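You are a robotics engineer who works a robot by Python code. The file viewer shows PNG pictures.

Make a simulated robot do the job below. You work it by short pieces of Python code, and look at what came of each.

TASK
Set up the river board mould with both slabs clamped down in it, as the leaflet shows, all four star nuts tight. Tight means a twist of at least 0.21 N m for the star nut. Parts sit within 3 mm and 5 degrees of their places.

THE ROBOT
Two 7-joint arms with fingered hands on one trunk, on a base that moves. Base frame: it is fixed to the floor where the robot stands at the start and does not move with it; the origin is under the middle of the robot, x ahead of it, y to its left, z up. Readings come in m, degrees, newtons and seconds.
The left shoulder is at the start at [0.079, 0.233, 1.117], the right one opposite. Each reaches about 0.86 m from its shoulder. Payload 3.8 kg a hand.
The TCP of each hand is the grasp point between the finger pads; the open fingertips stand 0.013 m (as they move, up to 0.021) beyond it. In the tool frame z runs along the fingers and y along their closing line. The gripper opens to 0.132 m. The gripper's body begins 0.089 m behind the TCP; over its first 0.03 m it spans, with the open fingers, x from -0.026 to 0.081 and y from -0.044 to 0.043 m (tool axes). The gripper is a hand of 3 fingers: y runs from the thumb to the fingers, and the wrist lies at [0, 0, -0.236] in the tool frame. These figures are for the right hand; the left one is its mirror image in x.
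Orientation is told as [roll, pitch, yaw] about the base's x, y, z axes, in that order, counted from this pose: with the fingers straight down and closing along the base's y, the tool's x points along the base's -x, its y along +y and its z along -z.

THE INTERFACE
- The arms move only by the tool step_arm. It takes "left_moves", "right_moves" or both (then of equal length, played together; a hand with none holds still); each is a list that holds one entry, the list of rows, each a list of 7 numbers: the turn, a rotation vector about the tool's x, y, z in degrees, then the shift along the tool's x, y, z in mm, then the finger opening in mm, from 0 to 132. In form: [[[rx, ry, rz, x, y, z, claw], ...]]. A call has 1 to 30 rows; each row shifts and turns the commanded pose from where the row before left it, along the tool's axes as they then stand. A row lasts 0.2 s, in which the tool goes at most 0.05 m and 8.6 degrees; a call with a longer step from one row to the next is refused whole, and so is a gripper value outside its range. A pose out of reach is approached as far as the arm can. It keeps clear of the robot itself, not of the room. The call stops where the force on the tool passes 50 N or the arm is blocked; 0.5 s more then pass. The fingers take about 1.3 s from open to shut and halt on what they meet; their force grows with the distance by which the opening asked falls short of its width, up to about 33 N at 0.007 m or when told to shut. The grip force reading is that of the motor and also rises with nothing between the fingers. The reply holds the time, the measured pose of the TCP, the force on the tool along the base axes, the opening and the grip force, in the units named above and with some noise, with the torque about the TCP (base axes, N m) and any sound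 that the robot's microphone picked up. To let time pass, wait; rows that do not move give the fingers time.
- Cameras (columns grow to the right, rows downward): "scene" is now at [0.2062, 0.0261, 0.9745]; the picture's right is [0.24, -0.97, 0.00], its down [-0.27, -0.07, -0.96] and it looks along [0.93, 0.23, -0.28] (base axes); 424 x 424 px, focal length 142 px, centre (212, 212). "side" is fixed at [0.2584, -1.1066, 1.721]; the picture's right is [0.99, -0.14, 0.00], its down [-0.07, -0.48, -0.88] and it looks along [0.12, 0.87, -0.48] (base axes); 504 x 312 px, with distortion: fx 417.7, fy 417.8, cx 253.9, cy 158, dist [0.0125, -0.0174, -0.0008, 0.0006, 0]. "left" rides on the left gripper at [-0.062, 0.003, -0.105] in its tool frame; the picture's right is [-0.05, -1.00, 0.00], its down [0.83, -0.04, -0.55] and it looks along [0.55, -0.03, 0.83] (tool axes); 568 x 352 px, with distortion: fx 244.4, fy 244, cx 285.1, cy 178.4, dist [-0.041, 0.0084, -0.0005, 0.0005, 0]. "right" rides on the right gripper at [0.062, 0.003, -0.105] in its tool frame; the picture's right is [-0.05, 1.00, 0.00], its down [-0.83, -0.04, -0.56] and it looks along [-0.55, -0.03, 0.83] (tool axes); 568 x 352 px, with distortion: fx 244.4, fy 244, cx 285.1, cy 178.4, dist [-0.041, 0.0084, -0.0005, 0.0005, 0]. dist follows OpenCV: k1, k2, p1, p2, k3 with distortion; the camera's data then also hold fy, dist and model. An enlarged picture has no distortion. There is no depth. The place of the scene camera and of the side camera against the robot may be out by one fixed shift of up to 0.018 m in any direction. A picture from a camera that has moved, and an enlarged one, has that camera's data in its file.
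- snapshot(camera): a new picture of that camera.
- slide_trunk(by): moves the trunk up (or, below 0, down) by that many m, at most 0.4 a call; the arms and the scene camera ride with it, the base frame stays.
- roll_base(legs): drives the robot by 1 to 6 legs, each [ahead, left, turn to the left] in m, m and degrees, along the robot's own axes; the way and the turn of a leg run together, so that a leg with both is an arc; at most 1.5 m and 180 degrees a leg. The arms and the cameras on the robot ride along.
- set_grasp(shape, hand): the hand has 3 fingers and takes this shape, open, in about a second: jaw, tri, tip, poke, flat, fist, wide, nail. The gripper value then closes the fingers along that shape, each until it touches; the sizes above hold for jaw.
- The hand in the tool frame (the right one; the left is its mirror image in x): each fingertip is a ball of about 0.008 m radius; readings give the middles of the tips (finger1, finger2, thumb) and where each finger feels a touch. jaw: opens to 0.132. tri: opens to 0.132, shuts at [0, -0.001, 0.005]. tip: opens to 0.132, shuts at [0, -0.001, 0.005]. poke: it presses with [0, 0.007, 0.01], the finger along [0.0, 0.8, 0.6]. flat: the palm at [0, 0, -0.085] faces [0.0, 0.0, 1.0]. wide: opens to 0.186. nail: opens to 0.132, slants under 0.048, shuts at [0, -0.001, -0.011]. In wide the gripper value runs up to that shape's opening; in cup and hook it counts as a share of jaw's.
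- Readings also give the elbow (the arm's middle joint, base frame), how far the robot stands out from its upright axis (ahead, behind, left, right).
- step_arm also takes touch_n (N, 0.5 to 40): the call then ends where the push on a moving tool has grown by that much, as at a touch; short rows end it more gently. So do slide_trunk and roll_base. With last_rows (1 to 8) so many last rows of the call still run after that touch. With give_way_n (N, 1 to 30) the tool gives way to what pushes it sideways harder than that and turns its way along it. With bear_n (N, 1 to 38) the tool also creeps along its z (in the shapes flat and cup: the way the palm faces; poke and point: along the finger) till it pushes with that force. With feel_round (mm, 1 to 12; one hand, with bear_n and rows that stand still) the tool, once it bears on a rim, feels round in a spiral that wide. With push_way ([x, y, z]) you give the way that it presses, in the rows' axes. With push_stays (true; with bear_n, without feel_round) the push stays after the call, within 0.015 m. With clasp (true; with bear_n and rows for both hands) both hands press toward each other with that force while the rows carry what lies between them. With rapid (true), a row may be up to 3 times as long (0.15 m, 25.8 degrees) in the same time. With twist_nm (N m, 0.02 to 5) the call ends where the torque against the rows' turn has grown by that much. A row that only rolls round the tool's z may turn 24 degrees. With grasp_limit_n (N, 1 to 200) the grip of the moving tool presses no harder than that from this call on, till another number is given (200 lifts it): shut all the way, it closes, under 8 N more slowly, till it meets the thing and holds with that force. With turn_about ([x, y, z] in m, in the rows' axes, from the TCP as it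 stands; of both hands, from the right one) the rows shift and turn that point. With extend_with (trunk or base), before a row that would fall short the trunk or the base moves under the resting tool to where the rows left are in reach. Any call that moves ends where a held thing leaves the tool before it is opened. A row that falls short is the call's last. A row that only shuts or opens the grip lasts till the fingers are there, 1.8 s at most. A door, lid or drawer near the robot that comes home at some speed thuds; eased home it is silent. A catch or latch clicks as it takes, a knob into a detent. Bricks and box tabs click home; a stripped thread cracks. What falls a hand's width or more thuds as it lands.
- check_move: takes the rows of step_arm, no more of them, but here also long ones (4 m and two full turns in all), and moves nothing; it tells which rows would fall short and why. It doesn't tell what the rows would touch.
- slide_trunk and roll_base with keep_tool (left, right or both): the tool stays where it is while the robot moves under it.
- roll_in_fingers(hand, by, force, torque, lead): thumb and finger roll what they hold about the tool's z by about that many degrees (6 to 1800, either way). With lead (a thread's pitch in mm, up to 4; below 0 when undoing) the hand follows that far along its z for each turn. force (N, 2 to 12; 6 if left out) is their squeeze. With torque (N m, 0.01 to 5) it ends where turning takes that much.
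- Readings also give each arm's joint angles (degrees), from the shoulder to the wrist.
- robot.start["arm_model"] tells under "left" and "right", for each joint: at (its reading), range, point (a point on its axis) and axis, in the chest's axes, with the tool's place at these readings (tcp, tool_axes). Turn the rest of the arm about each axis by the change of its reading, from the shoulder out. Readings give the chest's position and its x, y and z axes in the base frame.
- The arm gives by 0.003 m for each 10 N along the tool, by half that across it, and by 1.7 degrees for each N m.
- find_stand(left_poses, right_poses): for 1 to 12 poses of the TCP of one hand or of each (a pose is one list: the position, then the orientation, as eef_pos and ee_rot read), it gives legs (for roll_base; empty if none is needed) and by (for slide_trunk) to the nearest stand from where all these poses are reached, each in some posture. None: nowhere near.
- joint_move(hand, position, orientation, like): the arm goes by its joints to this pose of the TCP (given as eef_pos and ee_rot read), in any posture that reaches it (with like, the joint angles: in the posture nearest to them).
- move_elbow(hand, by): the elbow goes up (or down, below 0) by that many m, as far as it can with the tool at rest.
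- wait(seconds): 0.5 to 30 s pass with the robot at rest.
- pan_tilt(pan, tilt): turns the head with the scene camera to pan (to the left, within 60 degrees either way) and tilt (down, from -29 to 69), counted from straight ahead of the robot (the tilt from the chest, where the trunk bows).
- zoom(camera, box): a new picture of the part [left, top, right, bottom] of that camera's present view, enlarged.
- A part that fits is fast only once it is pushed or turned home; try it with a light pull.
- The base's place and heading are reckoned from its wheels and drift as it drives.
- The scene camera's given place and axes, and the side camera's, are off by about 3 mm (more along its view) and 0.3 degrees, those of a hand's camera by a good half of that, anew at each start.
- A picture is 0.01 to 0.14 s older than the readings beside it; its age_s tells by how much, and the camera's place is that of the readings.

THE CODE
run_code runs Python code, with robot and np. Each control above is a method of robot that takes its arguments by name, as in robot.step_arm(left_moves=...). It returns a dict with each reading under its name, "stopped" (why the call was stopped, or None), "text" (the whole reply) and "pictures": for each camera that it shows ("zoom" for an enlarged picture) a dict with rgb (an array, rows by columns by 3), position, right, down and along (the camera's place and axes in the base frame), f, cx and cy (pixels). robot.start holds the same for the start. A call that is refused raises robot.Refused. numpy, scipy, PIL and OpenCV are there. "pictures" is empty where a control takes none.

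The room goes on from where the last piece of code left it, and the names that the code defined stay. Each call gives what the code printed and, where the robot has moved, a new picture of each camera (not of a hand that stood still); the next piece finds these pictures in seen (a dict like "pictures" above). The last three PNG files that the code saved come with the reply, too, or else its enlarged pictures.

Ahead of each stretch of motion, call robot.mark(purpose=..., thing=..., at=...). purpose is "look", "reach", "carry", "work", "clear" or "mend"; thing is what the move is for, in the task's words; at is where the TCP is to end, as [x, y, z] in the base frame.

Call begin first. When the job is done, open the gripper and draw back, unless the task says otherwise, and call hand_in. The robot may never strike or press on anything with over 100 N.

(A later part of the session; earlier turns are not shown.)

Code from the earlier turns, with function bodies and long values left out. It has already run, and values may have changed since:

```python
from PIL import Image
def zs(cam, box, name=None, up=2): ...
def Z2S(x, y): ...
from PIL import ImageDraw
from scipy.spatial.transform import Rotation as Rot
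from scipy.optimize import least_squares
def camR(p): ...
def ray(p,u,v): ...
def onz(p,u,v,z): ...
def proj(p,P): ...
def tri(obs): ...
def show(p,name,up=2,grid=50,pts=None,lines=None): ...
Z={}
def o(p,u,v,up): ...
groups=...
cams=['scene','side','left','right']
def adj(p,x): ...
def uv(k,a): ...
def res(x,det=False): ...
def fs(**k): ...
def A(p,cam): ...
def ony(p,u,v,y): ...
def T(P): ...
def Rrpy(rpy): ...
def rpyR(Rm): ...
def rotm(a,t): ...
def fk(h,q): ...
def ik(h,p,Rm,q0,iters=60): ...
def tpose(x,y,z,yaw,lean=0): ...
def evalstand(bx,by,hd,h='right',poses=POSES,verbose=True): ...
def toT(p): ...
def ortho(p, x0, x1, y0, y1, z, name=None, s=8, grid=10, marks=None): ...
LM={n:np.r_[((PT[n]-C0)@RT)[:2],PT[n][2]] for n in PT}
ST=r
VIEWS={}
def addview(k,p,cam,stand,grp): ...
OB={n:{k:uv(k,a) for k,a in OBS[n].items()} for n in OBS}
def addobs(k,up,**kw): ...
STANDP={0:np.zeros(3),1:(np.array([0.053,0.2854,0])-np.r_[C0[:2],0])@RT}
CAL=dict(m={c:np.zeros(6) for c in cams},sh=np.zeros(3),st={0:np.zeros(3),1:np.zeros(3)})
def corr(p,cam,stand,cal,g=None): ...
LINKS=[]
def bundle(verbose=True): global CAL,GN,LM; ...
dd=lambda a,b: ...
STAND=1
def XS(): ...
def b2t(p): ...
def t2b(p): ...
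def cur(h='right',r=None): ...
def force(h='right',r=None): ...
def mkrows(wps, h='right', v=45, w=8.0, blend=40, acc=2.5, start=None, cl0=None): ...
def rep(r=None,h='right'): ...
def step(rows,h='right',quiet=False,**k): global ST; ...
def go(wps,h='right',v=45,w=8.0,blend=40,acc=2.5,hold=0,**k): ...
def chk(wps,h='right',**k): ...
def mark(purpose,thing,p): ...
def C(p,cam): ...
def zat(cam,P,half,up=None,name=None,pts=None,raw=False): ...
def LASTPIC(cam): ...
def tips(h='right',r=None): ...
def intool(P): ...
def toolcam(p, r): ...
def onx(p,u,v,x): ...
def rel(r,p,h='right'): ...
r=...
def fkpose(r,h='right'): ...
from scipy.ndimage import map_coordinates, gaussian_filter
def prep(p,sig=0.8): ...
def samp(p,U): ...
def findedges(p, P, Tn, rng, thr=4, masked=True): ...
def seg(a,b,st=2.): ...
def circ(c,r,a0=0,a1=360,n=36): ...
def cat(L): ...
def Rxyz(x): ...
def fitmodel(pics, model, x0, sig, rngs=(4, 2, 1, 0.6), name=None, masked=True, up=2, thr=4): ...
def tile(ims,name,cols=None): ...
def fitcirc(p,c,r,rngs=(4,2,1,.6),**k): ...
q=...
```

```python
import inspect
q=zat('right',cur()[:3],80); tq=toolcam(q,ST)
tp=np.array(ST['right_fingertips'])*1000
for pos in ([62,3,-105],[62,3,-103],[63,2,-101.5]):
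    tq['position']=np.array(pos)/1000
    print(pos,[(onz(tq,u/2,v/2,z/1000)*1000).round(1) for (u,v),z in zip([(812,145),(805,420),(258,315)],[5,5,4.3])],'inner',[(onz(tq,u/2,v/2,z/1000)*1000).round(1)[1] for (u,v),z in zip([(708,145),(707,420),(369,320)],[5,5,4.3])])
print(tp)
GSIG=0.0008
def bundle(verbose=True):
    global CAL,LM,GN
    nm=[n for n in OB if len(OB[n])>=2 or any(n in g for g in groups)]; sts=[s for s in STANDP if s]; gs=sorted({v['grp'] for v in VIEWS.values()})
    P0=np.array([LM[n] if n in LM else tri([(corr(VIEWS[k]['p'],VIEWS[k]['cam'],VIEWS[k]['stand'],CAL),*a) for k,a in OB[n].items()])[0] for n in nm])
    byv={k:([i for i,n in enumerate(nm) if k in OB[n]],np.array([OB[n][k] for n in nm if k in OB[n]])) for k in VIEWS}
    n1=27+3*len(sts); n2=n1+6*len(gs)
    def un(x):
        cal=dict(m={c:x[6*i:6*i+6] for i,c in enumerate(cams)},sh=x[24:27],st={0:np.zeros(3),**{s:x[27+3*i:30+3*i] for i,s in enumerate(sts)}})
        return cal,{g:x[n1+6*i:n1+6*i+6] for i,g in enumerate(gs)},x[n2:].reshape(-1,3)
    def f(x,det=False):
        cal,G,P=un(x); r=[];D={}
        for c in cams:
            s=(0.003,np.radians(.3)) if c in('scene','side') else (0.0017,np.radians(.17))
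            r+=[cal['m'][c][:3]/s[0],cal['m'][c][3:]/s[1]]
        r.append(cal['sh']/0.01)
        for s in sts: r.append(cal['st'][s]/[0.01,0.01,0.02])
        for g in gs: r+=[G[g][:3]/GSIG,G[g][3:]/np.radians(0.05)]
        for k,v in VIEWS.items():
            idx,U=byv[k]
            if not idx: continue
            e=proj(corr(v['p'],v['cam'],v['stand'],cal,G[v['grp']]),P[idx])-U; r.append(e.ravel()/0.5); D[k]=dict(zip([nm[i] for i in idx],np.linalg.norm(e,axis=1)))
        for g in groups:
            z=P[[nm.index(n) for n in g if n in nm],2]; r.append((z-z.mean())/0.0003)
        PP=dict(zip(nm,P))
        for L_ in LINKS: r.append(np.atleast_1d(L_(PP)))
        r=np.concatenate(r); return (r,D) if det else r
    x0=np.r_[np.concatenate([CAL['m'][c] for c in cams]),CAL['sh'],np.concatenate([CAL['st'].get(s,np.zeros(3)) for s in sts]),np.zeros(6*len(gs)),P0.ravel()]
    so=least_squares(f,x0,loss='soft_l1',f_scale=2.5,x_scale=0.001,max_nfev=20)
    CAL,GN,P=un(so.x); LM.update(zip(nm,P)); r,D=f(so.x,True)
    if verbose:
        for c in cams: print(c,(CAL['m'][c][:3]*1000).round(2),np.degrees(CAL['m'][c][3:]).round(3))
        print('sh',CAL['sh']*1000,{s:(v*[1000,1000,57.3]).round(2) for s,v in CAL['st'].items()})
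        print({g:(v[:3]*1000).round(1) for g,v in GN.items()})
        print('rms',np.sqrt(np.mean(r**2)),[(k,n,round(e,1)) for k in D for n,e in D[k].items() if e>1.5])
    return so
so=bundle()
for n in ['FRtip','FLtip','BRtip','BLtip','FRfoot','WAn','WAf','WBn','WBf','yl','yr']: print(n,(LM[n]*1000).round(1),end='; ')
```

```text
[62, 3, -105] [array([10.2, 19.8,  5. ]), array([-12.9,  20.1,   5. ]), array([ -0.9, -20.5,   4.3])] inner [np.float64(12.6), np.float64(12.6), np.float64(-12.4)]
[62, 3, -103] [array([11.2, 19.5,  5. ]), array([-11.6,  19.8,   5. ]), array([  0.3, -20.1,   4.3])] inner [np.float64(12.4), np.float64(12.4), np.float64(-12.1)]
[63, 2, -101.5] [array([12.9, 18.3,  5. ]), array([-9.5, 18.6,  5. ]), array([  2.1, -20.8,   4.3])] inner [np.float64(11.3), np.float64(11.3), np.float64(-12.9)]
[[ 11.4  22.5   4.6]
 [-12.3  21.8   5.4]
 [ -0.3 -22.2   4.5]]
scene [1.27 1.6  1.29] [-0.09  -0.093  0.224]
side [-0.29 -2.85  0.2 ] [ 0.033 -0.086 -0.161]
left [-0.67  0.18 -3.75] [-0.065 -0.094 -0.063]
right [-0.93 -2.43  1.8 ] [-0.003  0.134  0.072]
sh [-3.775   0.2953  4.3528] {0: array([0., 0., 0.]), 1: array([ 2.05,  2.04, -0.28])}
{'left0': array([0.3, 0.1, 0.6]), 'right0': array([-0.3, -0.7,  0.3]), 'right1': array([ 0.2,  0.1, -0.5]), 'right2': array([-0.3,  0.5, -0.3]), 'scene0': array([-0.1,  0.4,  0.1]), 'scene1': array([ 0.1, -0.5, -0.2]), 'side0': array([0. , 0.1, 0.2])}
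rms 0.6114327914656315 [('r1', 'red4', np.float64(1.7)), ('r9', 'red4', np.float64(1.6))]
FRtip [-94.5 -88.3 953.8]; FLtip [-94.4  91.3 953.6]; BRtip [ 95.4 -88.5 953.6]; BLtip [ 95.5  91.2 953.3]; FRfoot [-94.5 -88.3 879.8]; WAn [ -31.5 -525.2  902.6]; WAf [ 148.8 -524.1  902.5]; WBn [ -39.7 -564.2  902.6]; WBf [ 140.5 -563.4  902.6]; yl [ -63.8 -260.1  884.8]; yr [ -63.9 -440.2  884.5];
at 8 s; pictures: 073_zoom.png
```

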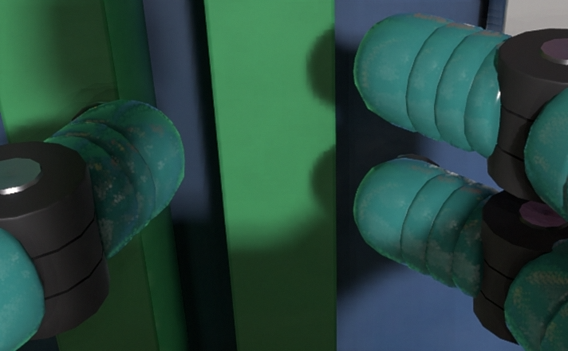

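```python
CAMP=np.array([62.3,2.8,-102.7])
_M=np.array([[-0.052,0.9986,-0.0004],[0,0,0],[-0.5541,-0.0285,0.832]]); _M[1]=np.cross(_M[2],_M[0]); U_,_,V_=np.linalg.svd(_M); CAMN=(U_@V_).T
CAMR=CAMN@Rot.from_rotvec(CAL['m']['right'][3:]).as_matrix()
def H(p):  # right hand picture, placed from the present TCP reading
    q=corr(toT(p),'right',STAND,CAL); Rt=camR(q).T@CAMR.T; q['position']=(cur()[:3]+Rt@CAMP)/1000; q['Rt']=Rt; q['pt']=cur()[:3]; return q
def hz(P,half,name=None,pts=None):
    base=LASTPIC('right'); u=proj(H(base),np.array(P[:3])/1000)[0]; Hh,W_=352,568; hx=half; hy=half*Hh/W_
    x0=min(max(u[0]-hx,0),W_-2*hx); y0=min(max(u[1]-hy,0),Hh-2*hy)
    q=H(zs('right',[float(x0),float(y0),float(x0+2*hx),float(y0+2*hy)]))
    if name: show(q,name,2,pts=None if pts is None else np.array(pts)/1000)
    return q
def wallmodel(gs):  # origin: middle of top face, x along the wall, grooves on side gs (+1: +y)
    L=[seg([-171.5,-11*gs,0],[171.5,-11*gs,0],3),seg([-142,11*gs,0],[142,11*gs,0],3)]
    for s in(-1,1):
        L+=[circ([89.85*s,0,0],4.65),seg([171.5*s,-10,0],[171.5*s,10,0]),seg([157*s,11*gs,0],[171*s,11*gs,0]),seg([143.7*s,5*gs,0],[155.3*s,5*gs,0]),seg([143*s,5.5*gs,0],[143*s,10.5*gs,0]),seg([156*s,5.5*gs,0],[156*s,10.5*gs,0])]
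    return cat(L)
pics=[hz([60,-540,902],130),hz([170,-540,902],70)]
xa,info=fitmodel(pics,wallmodel(1),[58.6,-524.7,902.6,0,0,0.3],[3,3,1,.01,.01,1],rngs=(2,1,.6),name='a.png',up=1.2); print(xa,info)
xb,info=fitmodel(pics,wallmodel(-1),[50.4,-563.8,902.6,0,0,0.25],[3,3,1,.01,.01,1],rngs=(2,1,.6)); print(xb,info)
gy=(xa[1]+xb[1])/2
go([[xa[0],gy+62.9,922,0,0,0.3,108]],v=20)
print(tips(),gy)
zat('scene',cur()[:3]+[0,-50,0],30,name='b.png',pts=tips()); hz(tips()[2],90,'c.png')
```

```text
[  58.7594 -523.4559  903.8801   -0.       -0.0007    0.4227] (191, 1.0, 0.15)
[  50.1833 -562.2193  904.2438   -0.        0.        0.2297] (154, 0.94, 0.16)
t 10.2 pose [  57.4 -481.5  921.7   -0.2    0.3   -0. ] F [-0.3 -0.5 -0.8] M [0.02, -0.01, 0.01] w 0.1001 gf 0.1 q [ 90. 105. -69.  99. 104. -84. -64.] elb [-222. -586. 1186.] stop None ["right joints allow a turn about the tool's z of: [230.0, -100.0]"] []
[[  45.4717 -420.3317  915.7488]
 [  69.5707 -420.6454  915.5237]
 [  57.4097 -543.5348  916.916 ]] -542.8375782944815
at 10 s; pictures: scene, right, side, a.png, b.png, c.png
```

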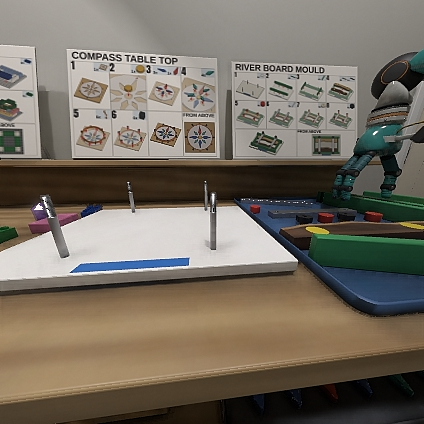

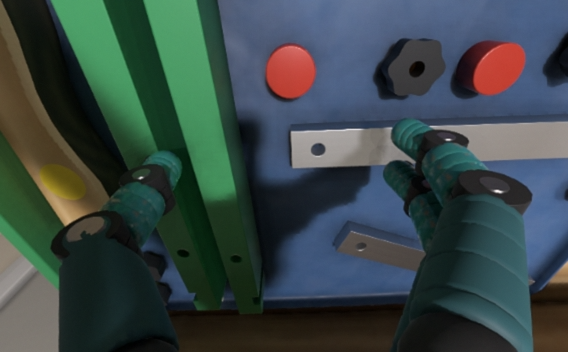

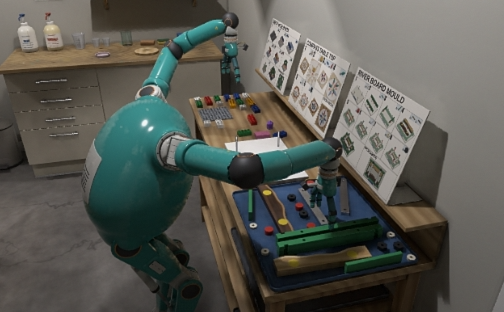

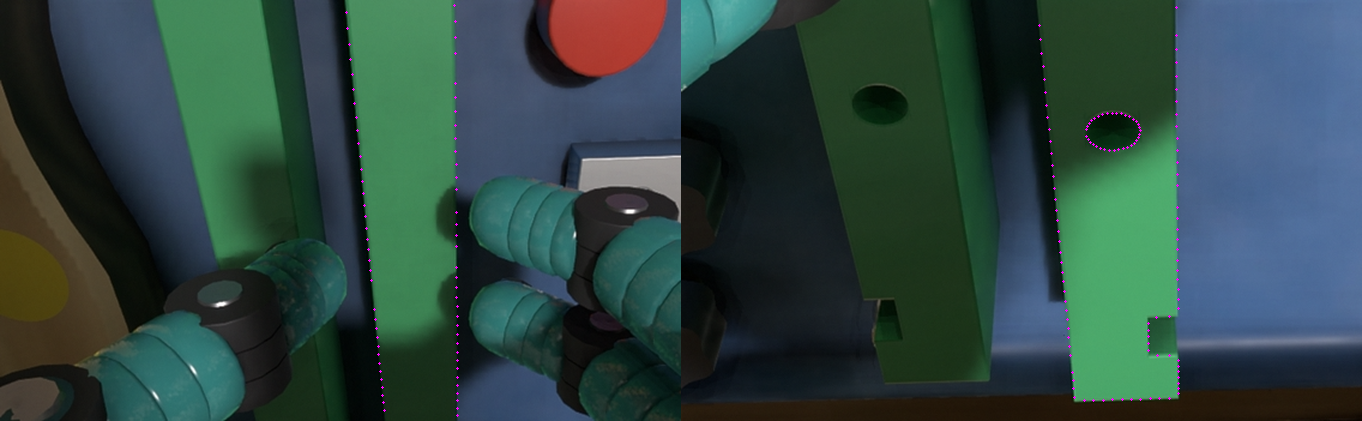

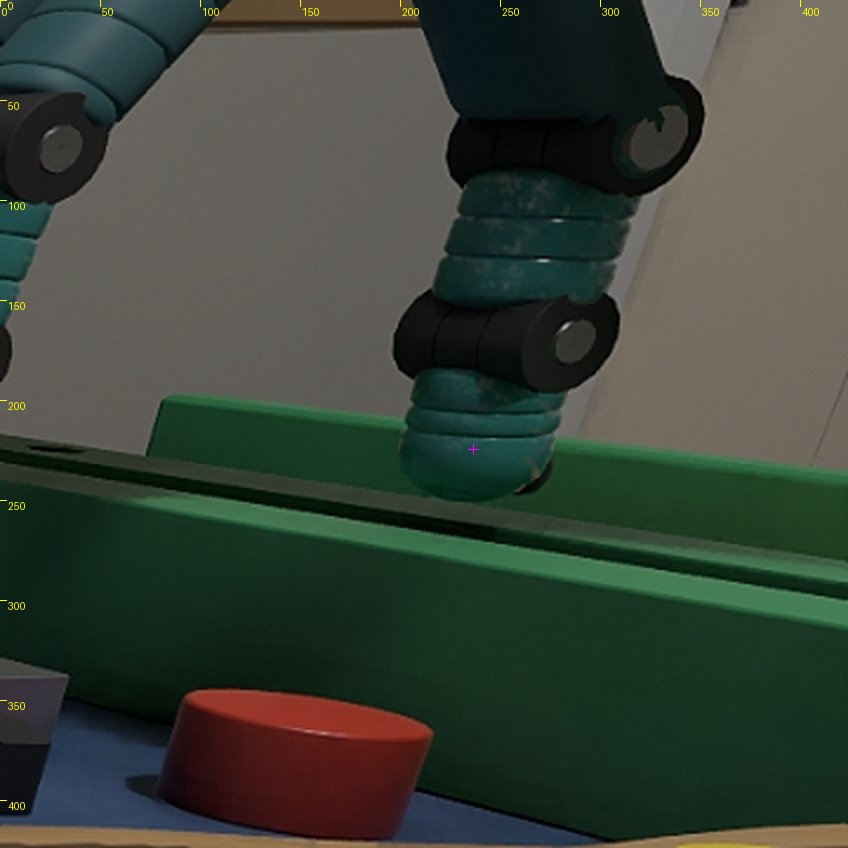

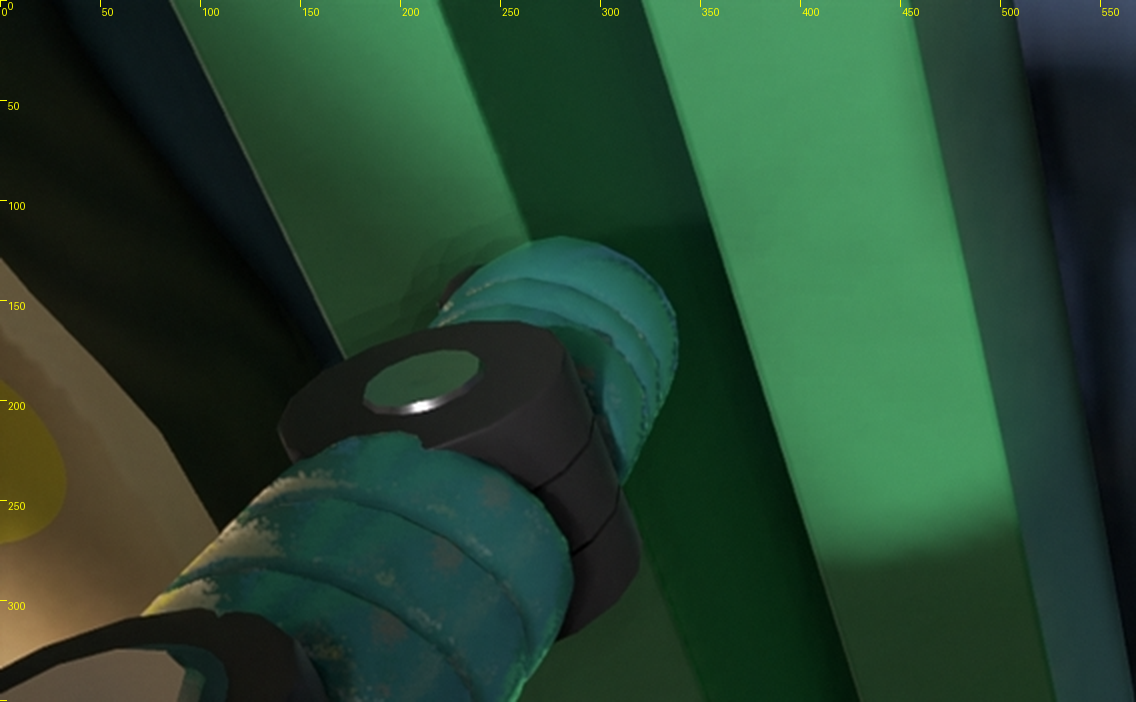

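```python
pics=[hz([50,-540,902],130),hz([170,-540,902],70)]
xa,info=fitmodel(pics,wallmodel(1),xa,[3,3,1,.01,.01,1],rngs=(3,2,1,.6)); print(xa,info)
xb,info=fitmodel(pics,wallmodel(-1),xb,[3,3,1,.01,.01,1],rngs=(3,2,1,.6)); print(xb,info)
gy=(xa[1]+xb[1])/2; ty=tips()[2,1]; print(gy,ty)
c=cur(); yy=c[1]+gy-ty+0.4; ztop=(xa[2]+xb[2])/2
r=go([[xa[0],yy,c[2]-4,0,0,0.3],[None,None,ztop-6]],v=6,blend=2,touch_n=6)
if not r['stopped']:
    mark("work","long wall",[xa[0],yy+16,ztop-6])
    r=go([[None,cur()[1]+16,None]],v=4,touch_n=8)
zat('scene',cur()[:3]+[0,-50,0],40,name='b.png'); hz(tips()[2],130,'c.png')
```

```text
[  57.8535 -524.5767  903.364     0.       -0.0007    0.3811] (160, 0.96, 0.08)
[  49.5132 -563.4351  903.4587   -0.        0.0003    0.3003] (135, 0.93, 0.26)
-544.0058780935155 -543.5347895046333
t 12.0 pose [  57.4 -480.8  897.2    0.2    0.     0.3] F [-0.  -0.2 -0.4] M [-0.04, 0.01, 0.03] w 0.1086 gf 0.0 q [ 87. 105. -70. 100. 103. -80. -64.] elb [-222. -583. 1181.] stop None ["right joints allow a turn about the tool's z of: [230.0, -100.0]"] [('right_touch', [None, None, [-0.0004, -0.0676, -0.0036]])]
t 13.8 pose [  57.8 -463.4  897.9    0.2    0.     0.3] F [-0.3 -0.2  0.5] M [0.02, -0.01, 0.01] w 0.1083 gf 0.1 q [ 88. 104. -70. 101. 103. -80. -61.] elb [-215. -578. 1178.] stop None ["right joints allow a turn about the tool's z of: [230.0, -110.0]"] [('right_touch', [None, None, [0.0002, -0.0541, 0.0026]])]
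at 14 s; pictures: scene, right, side, b.png, c.png
```

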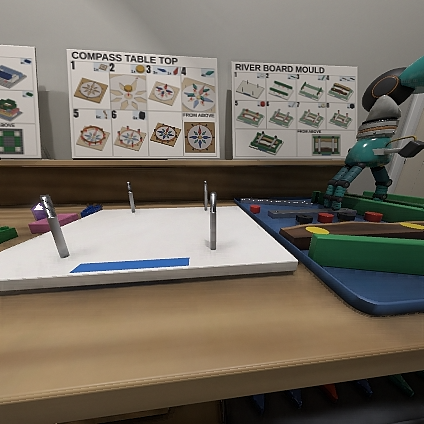

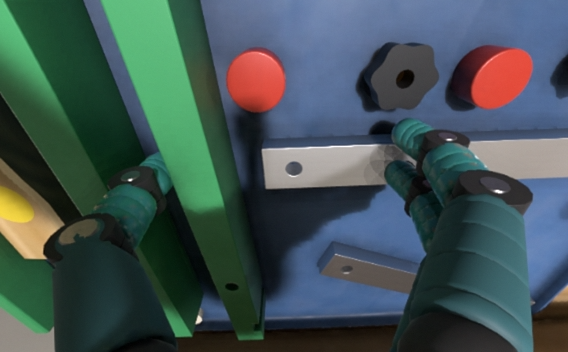

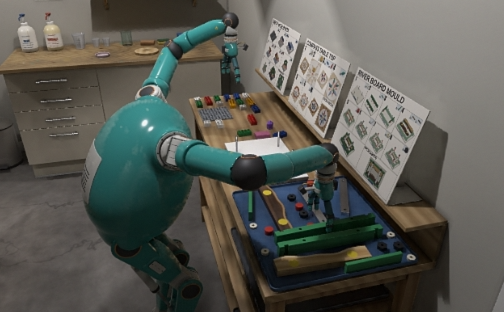

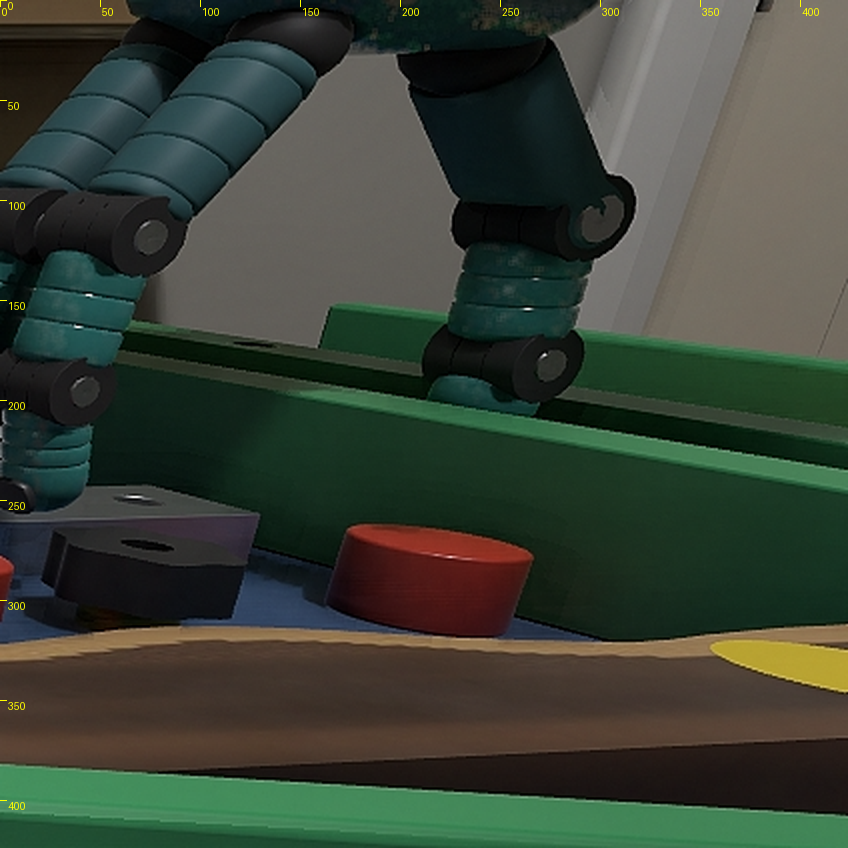

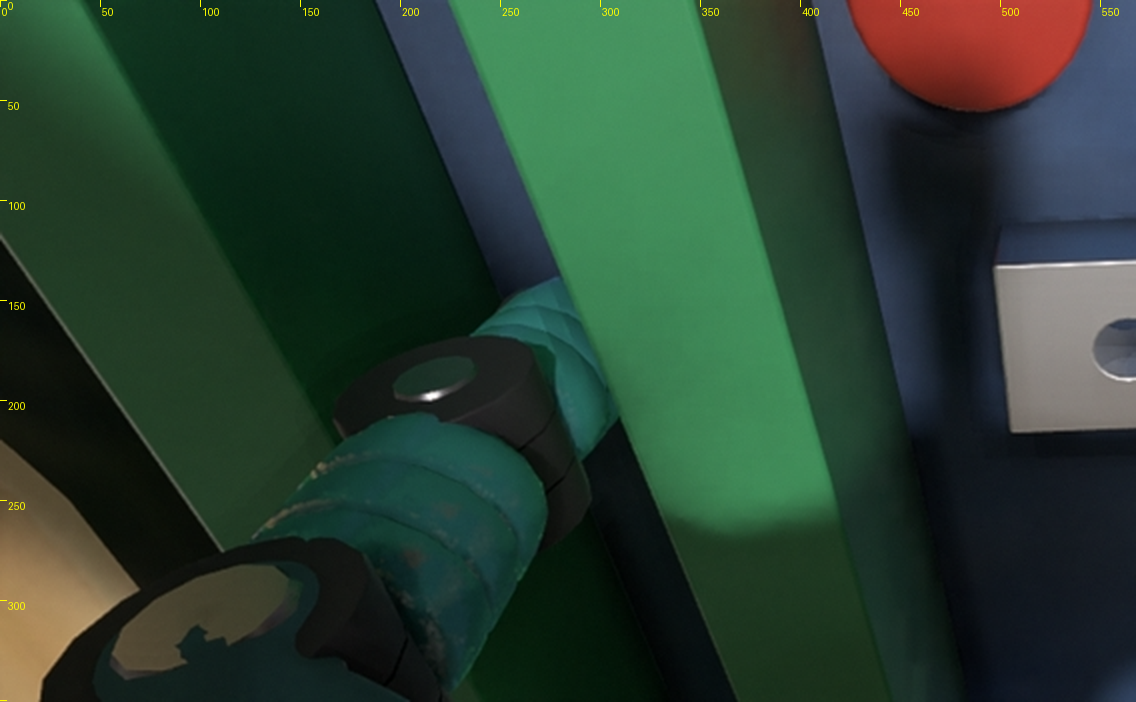

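```python
pics=[hz([50,-520,902],130),hz([170,-520,902],70)]
xa,info=fitmodel(pics,wallmodel(1),xa+[0,17,0,0,0,0],[3,3,1,.01,.01,2],rngs=(4,2,1,.6),name='a.png',up=1.2); print(xa,info)
mark("reach","long wall",xa)
c=cur()
rows,Q=mkrows([[xa[0],xa[1],xa[2]-5.5,0,0,xa[5],30]],v=6.5,acc=1.5)
print(len(rows))
step(rows+[[0,0,0,0,0,0,0]])
print(ST['right_fingertips'])
```

```text
[  57.354  -507.1301  904.2224    0.       -0.0006    1.9456] (148, 0.97, 0.14)
9
t 16.7 pose [  57.6 -507.2  898.2    0.3    0.1    2. ] F [-0.6  1.6 -0.1] M [0.07, 0.04, 0.05] w 0.0265 gf 32.5 q [ 85. 106. -70.  96. 105. -79. -71.] elb [-227. -587. 1183.] stop None ["right joints allow a turn about the tool's z of: [240.0, -100.0]"] [('right_touch', [[0.0111, 0.0134, 0.0029], [-0.0118, 0.0138, 0.0032], [0.0005, -0.009, 0.0013]])]
[[0.012, 0.0172, 0.0026], [-0.012, 0.0189, 0.0028], [-0.0003, -0.0144, 0.0006]]
at 17 s; pictures: scene, right, side, a.png
```

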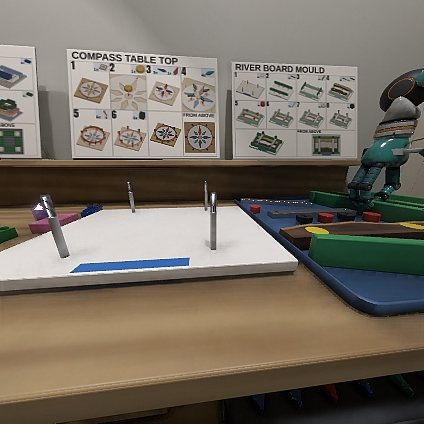

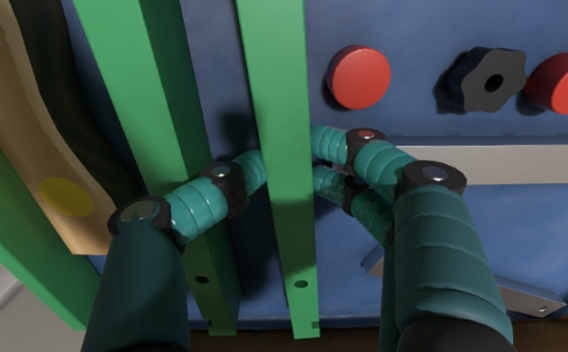

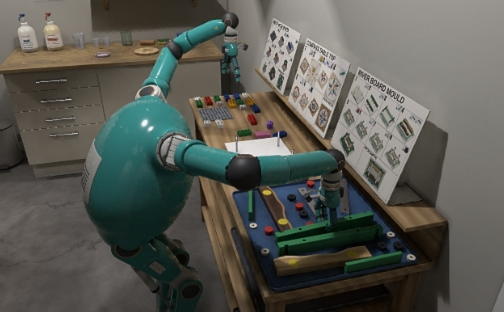

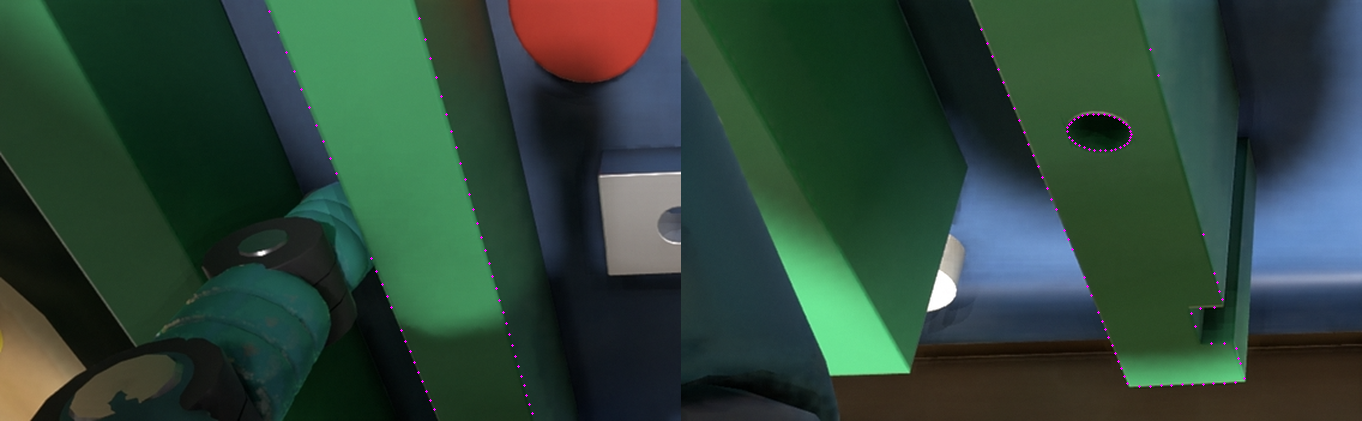

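```python
mark("carry","long wall",[95.4,1.4,915])
c=cur()
wp=[[c[0],c[1],935,0,0,2],[0,-490,975,0,0,4],[-5,-380,1010,0,0,35],[40,-120,1010,0,0,85],[67,1.4,996,0,0,90]]
chk(wp,v=40,w=7)
go(wp,v=40,w=7,blend=[20,50,80,60])
print(ST['right_fingertips'])
```

```text
20 every row is in reach
right fingertips at the last pose, as now bent (base frame): [[0.552, 0.418, 0.991], [0.548, 0.441, 0.991], [0.582, 0.434, 0.993]]
t 21.1 pose [ 67.2   2.4 993.8  -0.1   0.1  89.7] F [-0.4  0.5 -3.6] M [0.01, -0.05, -0.01] w 0.0254 gf 32.7 q [ 119.   38.  -69.   78.   98. -100. -103.] elb [ -27. -277. 1176.] stop None ["right joints allow a turn about the tool's z of: [280.0, -70.0]"] [('right_touch', [[0.0105, 0.0118, 0.0034], [-0.0119, 0.0124, 0.0036], [-0.0003, -0.0086, 0.0008]])]
[[0.0127, 0.0183, 0.0034], [-0.0118, 0.0177, 0.0031], [0.0005, -0.0148, 0.0006]]
at 21 s; pictures: scene, right, side
```

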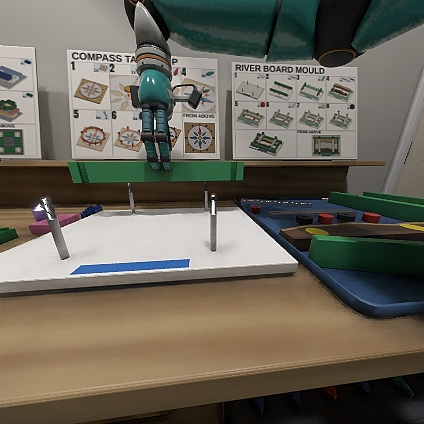

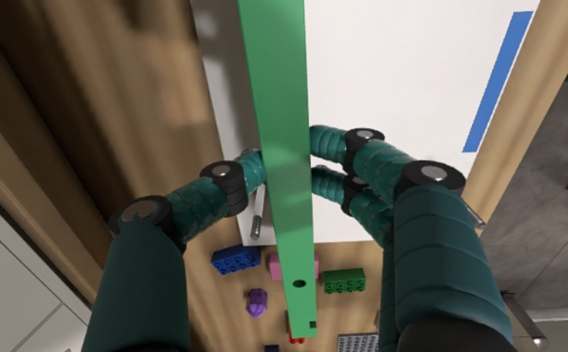

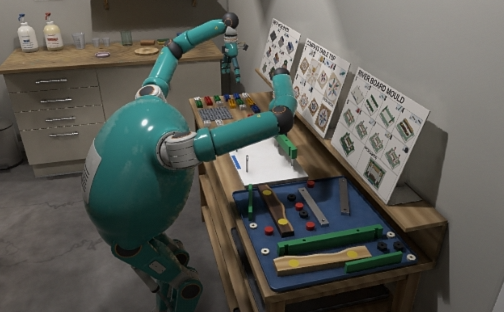

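```python
def V(k): v=VIEWS[k]; return corr(v['p'],v['cam'],v['stand'],CAL,GN[v['grp']])
SX,SY=94.95,89.85
STUD={'FR':(-SX,-SY),'FL':(-SX,SY),'BR':(SX,-SY),'BL':(SX,SY)}
def studmodel(cp,k,z0=2,z1=48,tip=True):
    c=np.array(STUD[k]); d=cp[:2]-c; d/=np.linalg.norm(d); n=np.array([-d[1],d[0]]); L=[]
    if z1>z0: L+=[seg(np.r_[c+s*4*n,z0],np.r_[c+s*4*n,z1],2) for s in(-1,1)]
    a=np.degrees(np.arctan2(-d[1],-d[0]))
    if tip: L.append(circ(np.r_[c,73.7],3.25,a-60,a+60,12))
    if z0<3: L.append(circ(np.r_[c,0],4,a+110,a+250,12))
    return L
def blue(): return [seg([-126.3,-59,0],[-126.3,59,0],3),seg([-111.9,-59,0],[-111.9,59,0],3),seg([-125.5,59.8,0],[-112.5,59.8,0],1),seg([-125.5,-59.8,0],[-112.5,-59.8,0],1)]
def m_studs(cp): return cat(sum([studmodel(cp,k) for k in STUD],[])+blue())
pics=[V(k) for k in['r6','r7','r8','s5','d6']]
MP,info=fitmodel(pics,m_studs,[0.5,1.4,879.8,0,0,-0.05],[2,2,2,.001,.001,.5],rngs=(1,.6),name='a.png',up=1.2); print(MP,info)
for nm_,mdl in [('back',seg([129.5,-170,-1],[129.5,170,-1])),('left',seg([-120,184,-1],[120,184,-1])),('right',seg([-120,-184,-1],[120,-184,-1])),('bluef',blue()[0]),('blueb',blue()[1]),('bluel',blue()[2]),('bluer',blue()[3])]:
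    for ks in (['r6','r7','r8'],['s5'],['d6']):
        try:
            x,info=fitmodel([V(k) for k in ks],mdl,MP,[3 if nm_ in('back','bluef','blueb') else 1e-3,3 if nm_ not in('back','bluef','blueb') else 1e-3,1e-3,1e-3,1e-3,1e-3],rngs=(3,1.5,.6)); print(nm_,ks,(x-MP)[:2].round(2),info)
        except Exception as e: print(nm_,ks,'-')
```

```text
[  0.6067   1.4604 879.6372  -0.       0.      -0.0276] (987, 0.95, 0.19)
back ['r6', 'r7', 'r8'] [-0.18  0.  ] (143, 1.0, 0.08)
back ['s5'] [ 1.94 -0.  ] (156, 0.99, 0.12)
back ['d6'] [ 0.01 -0.  ] (167, 0.99, 0.04)
left ['r6', 'r7', 'r8'] [0.   0.32] (46, 1.0, 0.09)
left ['s5'] [0.   1.02] (71, 1.0, 0.03)
left ['d6'] [-0.   1.1] (109, 1.0, 0.05)
right ['r6', 'r7', 'r8'] [-0.   -0.46] (106, 1.0, 0.06)
numpy/_core/fromnumeric.py:3860: RuntimeWarning: Mean of empty slice.
  return _methods._mean(a, axis=axis, dtype=dtype,
numpy/_core/_methods.py:144: RuntimeWarning: invalid value encountered in scalar divide
  ret = ret.dtype.type(ret / rcount)
right ['s5'] [0. 0.] (0, nan, nan)
right ['d6'] [-0.   -0.62] (103, 1.0, 0.16)
bluef ['r6', 'r7', 'r8'] [-0.58  0.  ] (46, 1.0, 0.04)
bluef ['s5'] [-0.53  0.  ] (36, 1.0, 0.12)
bluef ['d6'] [-0.75  0.  ] (39, 1.0, 0.03)
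blueb ['r6', 'r7', 'r8'] [-0.02  0.  ] (46, 1.0, 0.06)
blueb ['s5'] [ 0.18 -0.  ] (38, 1.0, 0.11)
blueb ['d6'] [-0.25 -0.  ] (39, 1.0, 0.04)
bluel ['r6', 'r7', 'r8'] [-0.    0.08] (13, 1.0, 0.03)
bluel ['s5'] [0.   0.24] (13, 1.0, 0.02)
bluel ['d6'] [0.   0.19] (13, 1.0, 0.05)
bluer ['r6', 'r7', 'r8'] [-0.   -0.11] (13, 1.0, 0.03)
bluer ['s5'] [0.   0.06] (11, 1.0, 0.03)
bluer ['d6'] [-0.   -0.17] (13, 1.0, 0.06)
at 21 s; pictures: a.png
```

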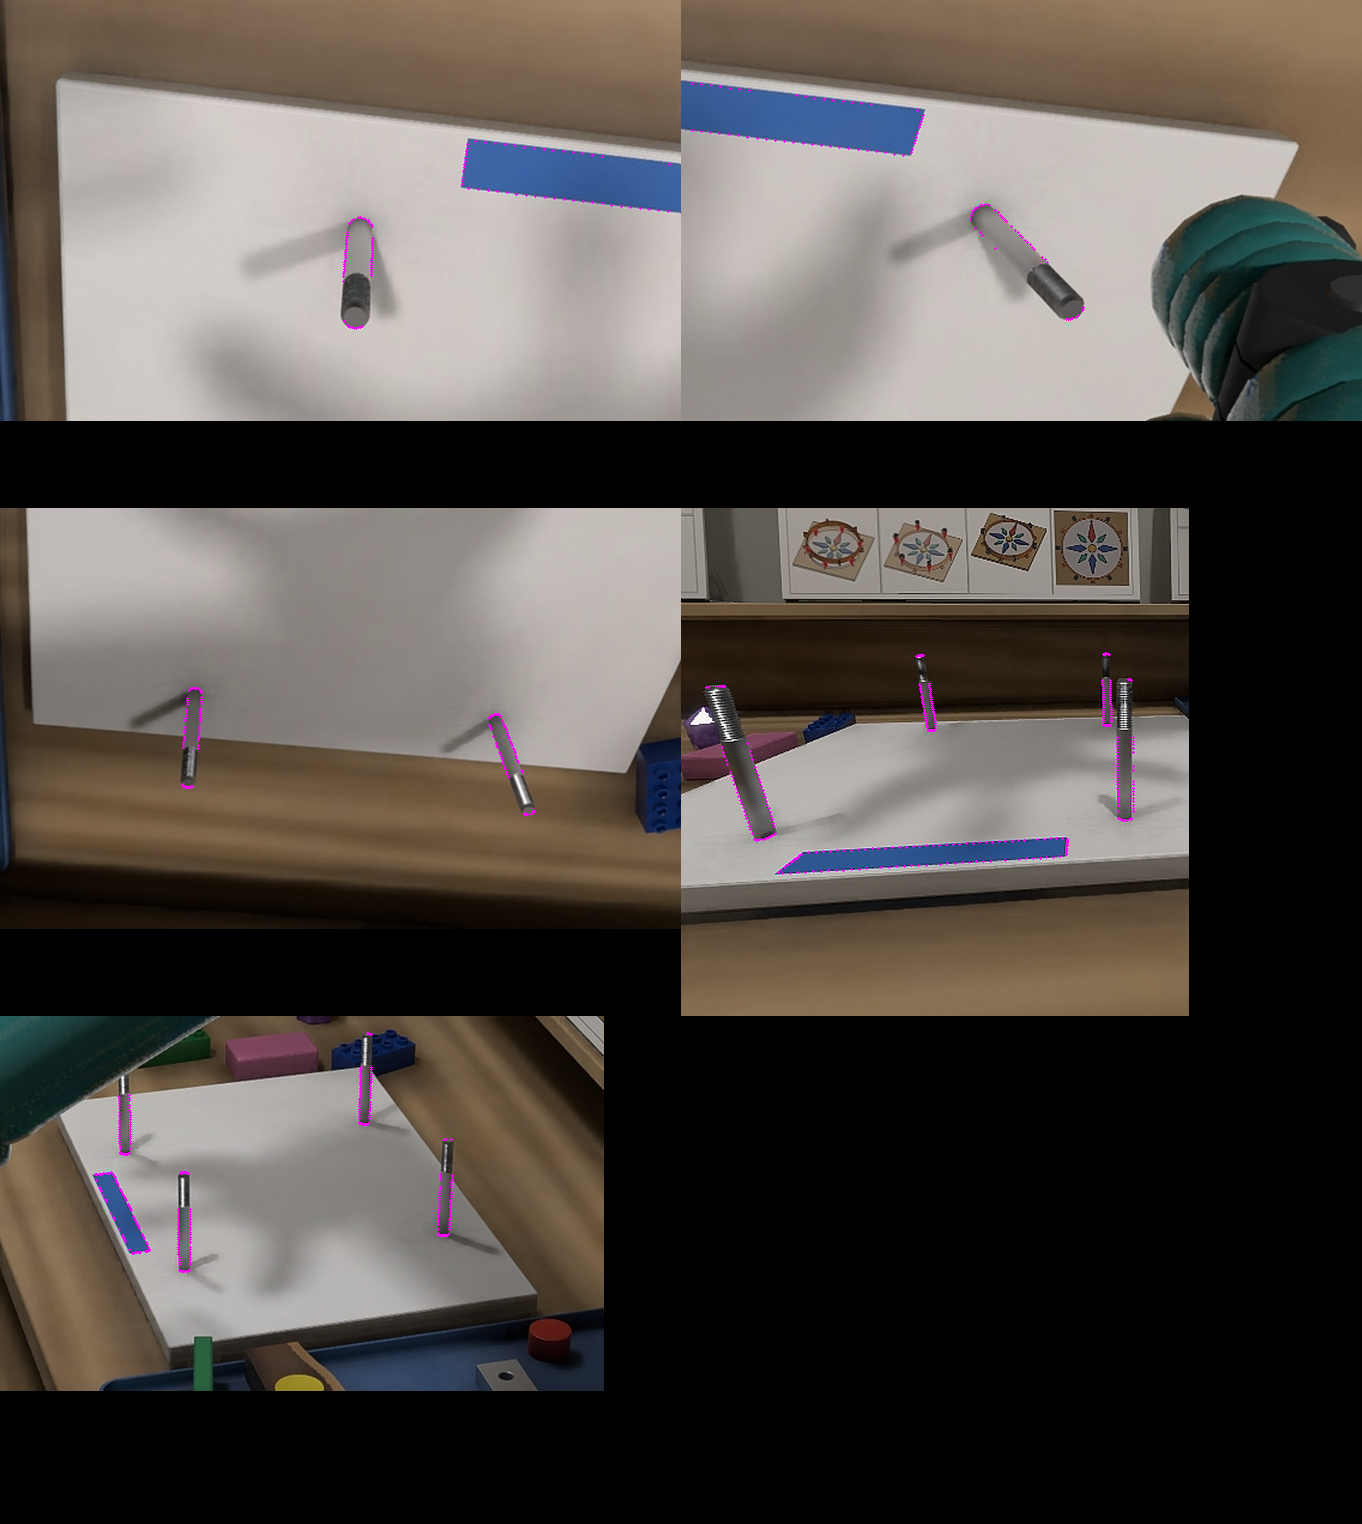

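```python
import warnings; warnings.filterwarnings('ignore')
def blue(): return [seg([-126.9,-59,0],[-126.9,59,0],3),seg([-111.9,-59,0],[-111.9,59,0],3),seg([-126,59.9,0],[-113,59.9,0],1),seg([-126,-59.9,0],[-113,-59.9,0],1)]
def plate(cp):
    L=[]
    def e(n,half,a,b):  # silhouette of the bevelled edge, if seen from inside
        if cp[:2]@n<half-5:
            d=np.array([half-cp[:2]@n,cp[2]]); m=np.array([d[1],d[0]])/np.linalg.norm(d); off=half-1.5+1.5*m[0]; z=-1.5+1.5*m[1]
            L.append(seg(np.r_[n*off+a,z],np.r_[n*off+b,z],3))
    e(np.array([1,0]),129.4,np.array([0,-180]),np.array([0,180])); e(np.array([-1,0]),129.4,np.array([0,-180]),np.array([0,180]))
    e(np.array([0,1]),184.4,np.array([-125,0]),np.array([125,0])); e(np.array([0,-1]),184.4,np.array([-125,0]),np.array([125,0]))
    return L
def m_base(cp): return cat(sum([studmodel(cp,k) for k in STUD],[])+blue()+plate(cp))
def inM(pics,x):
    Rm=Rxyz(x); out=[]
    for p in pics:
        q=dict(p); q['position']=(np.array(p['position'])-x[:3]/1000)@Rm; q['right'],q['down'],q['along']=camR(p)@Rm; out.append(q)
    return out
def relpose(x,base):
    Rb=Rxyz(base); return np.r_[(x[:3]-base[:3])@Rb,Rot.from_matrix(Rb.T@Rxyz(x)).as_euler('xyz',degrees=True)]
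def compose(base,x):
    Rb=Rxyz(base); return np.r_[Rb@x[:3]+base[:3],Rot.from_matrix(Rb@Rxyz(x)).as_euler('xyz',degrees=True)]
hp=[hz([95,90,920],70),hz([129,-10,880],110),hz([-100,0,880],130),hz([-20,184,880],110)]
xm,info=fitmodel(hp,m_base,MP,[2,2,2,.08,.08,.2],rngs=(3,1.5,.8,.5),name='a.png',up=1.1); print('hand',xm-MP,info)
sp=[zat('scene',[-95,90,915],45),zat('scene',[-95,-90,915],45),zat('scene',[95,90,960],45),zat('scene',[95,-90,960],45),zat('scene',[-120,0,880],70)]
xs,info=fitmodel(sp,m_base,MP,[3,3,3,.1,.1,.2],rngs=(3,1.5,.8,.5),name='b.png',up=1,); print('scene',xs-MP,info)
dp=[zat('side',[20,0,930],60)]
xd,info=fitmodel(dp,m_base,MP,[1,1,1,.01,.01,.05],rngs=(2,1),name='c.png',up=2.4); print('side',xd-MP,info)
```

```text
hand [ 2.3873  1.6417  0.6159 -0.0186 -0.0856  0.1188] (374, 0.99, 0.12)
scene [ 0.1331  0.7211  0.0044 -0.0158  0.0818 -0.0145] (956, 0.98, 0.12)
side [-0.1577 -0.6016  0.0676 -0.0001 -0.0001  0.0054] (300, 0.94, 0.14)
at 21 s; pictures: a.png, b.png, c.png
```

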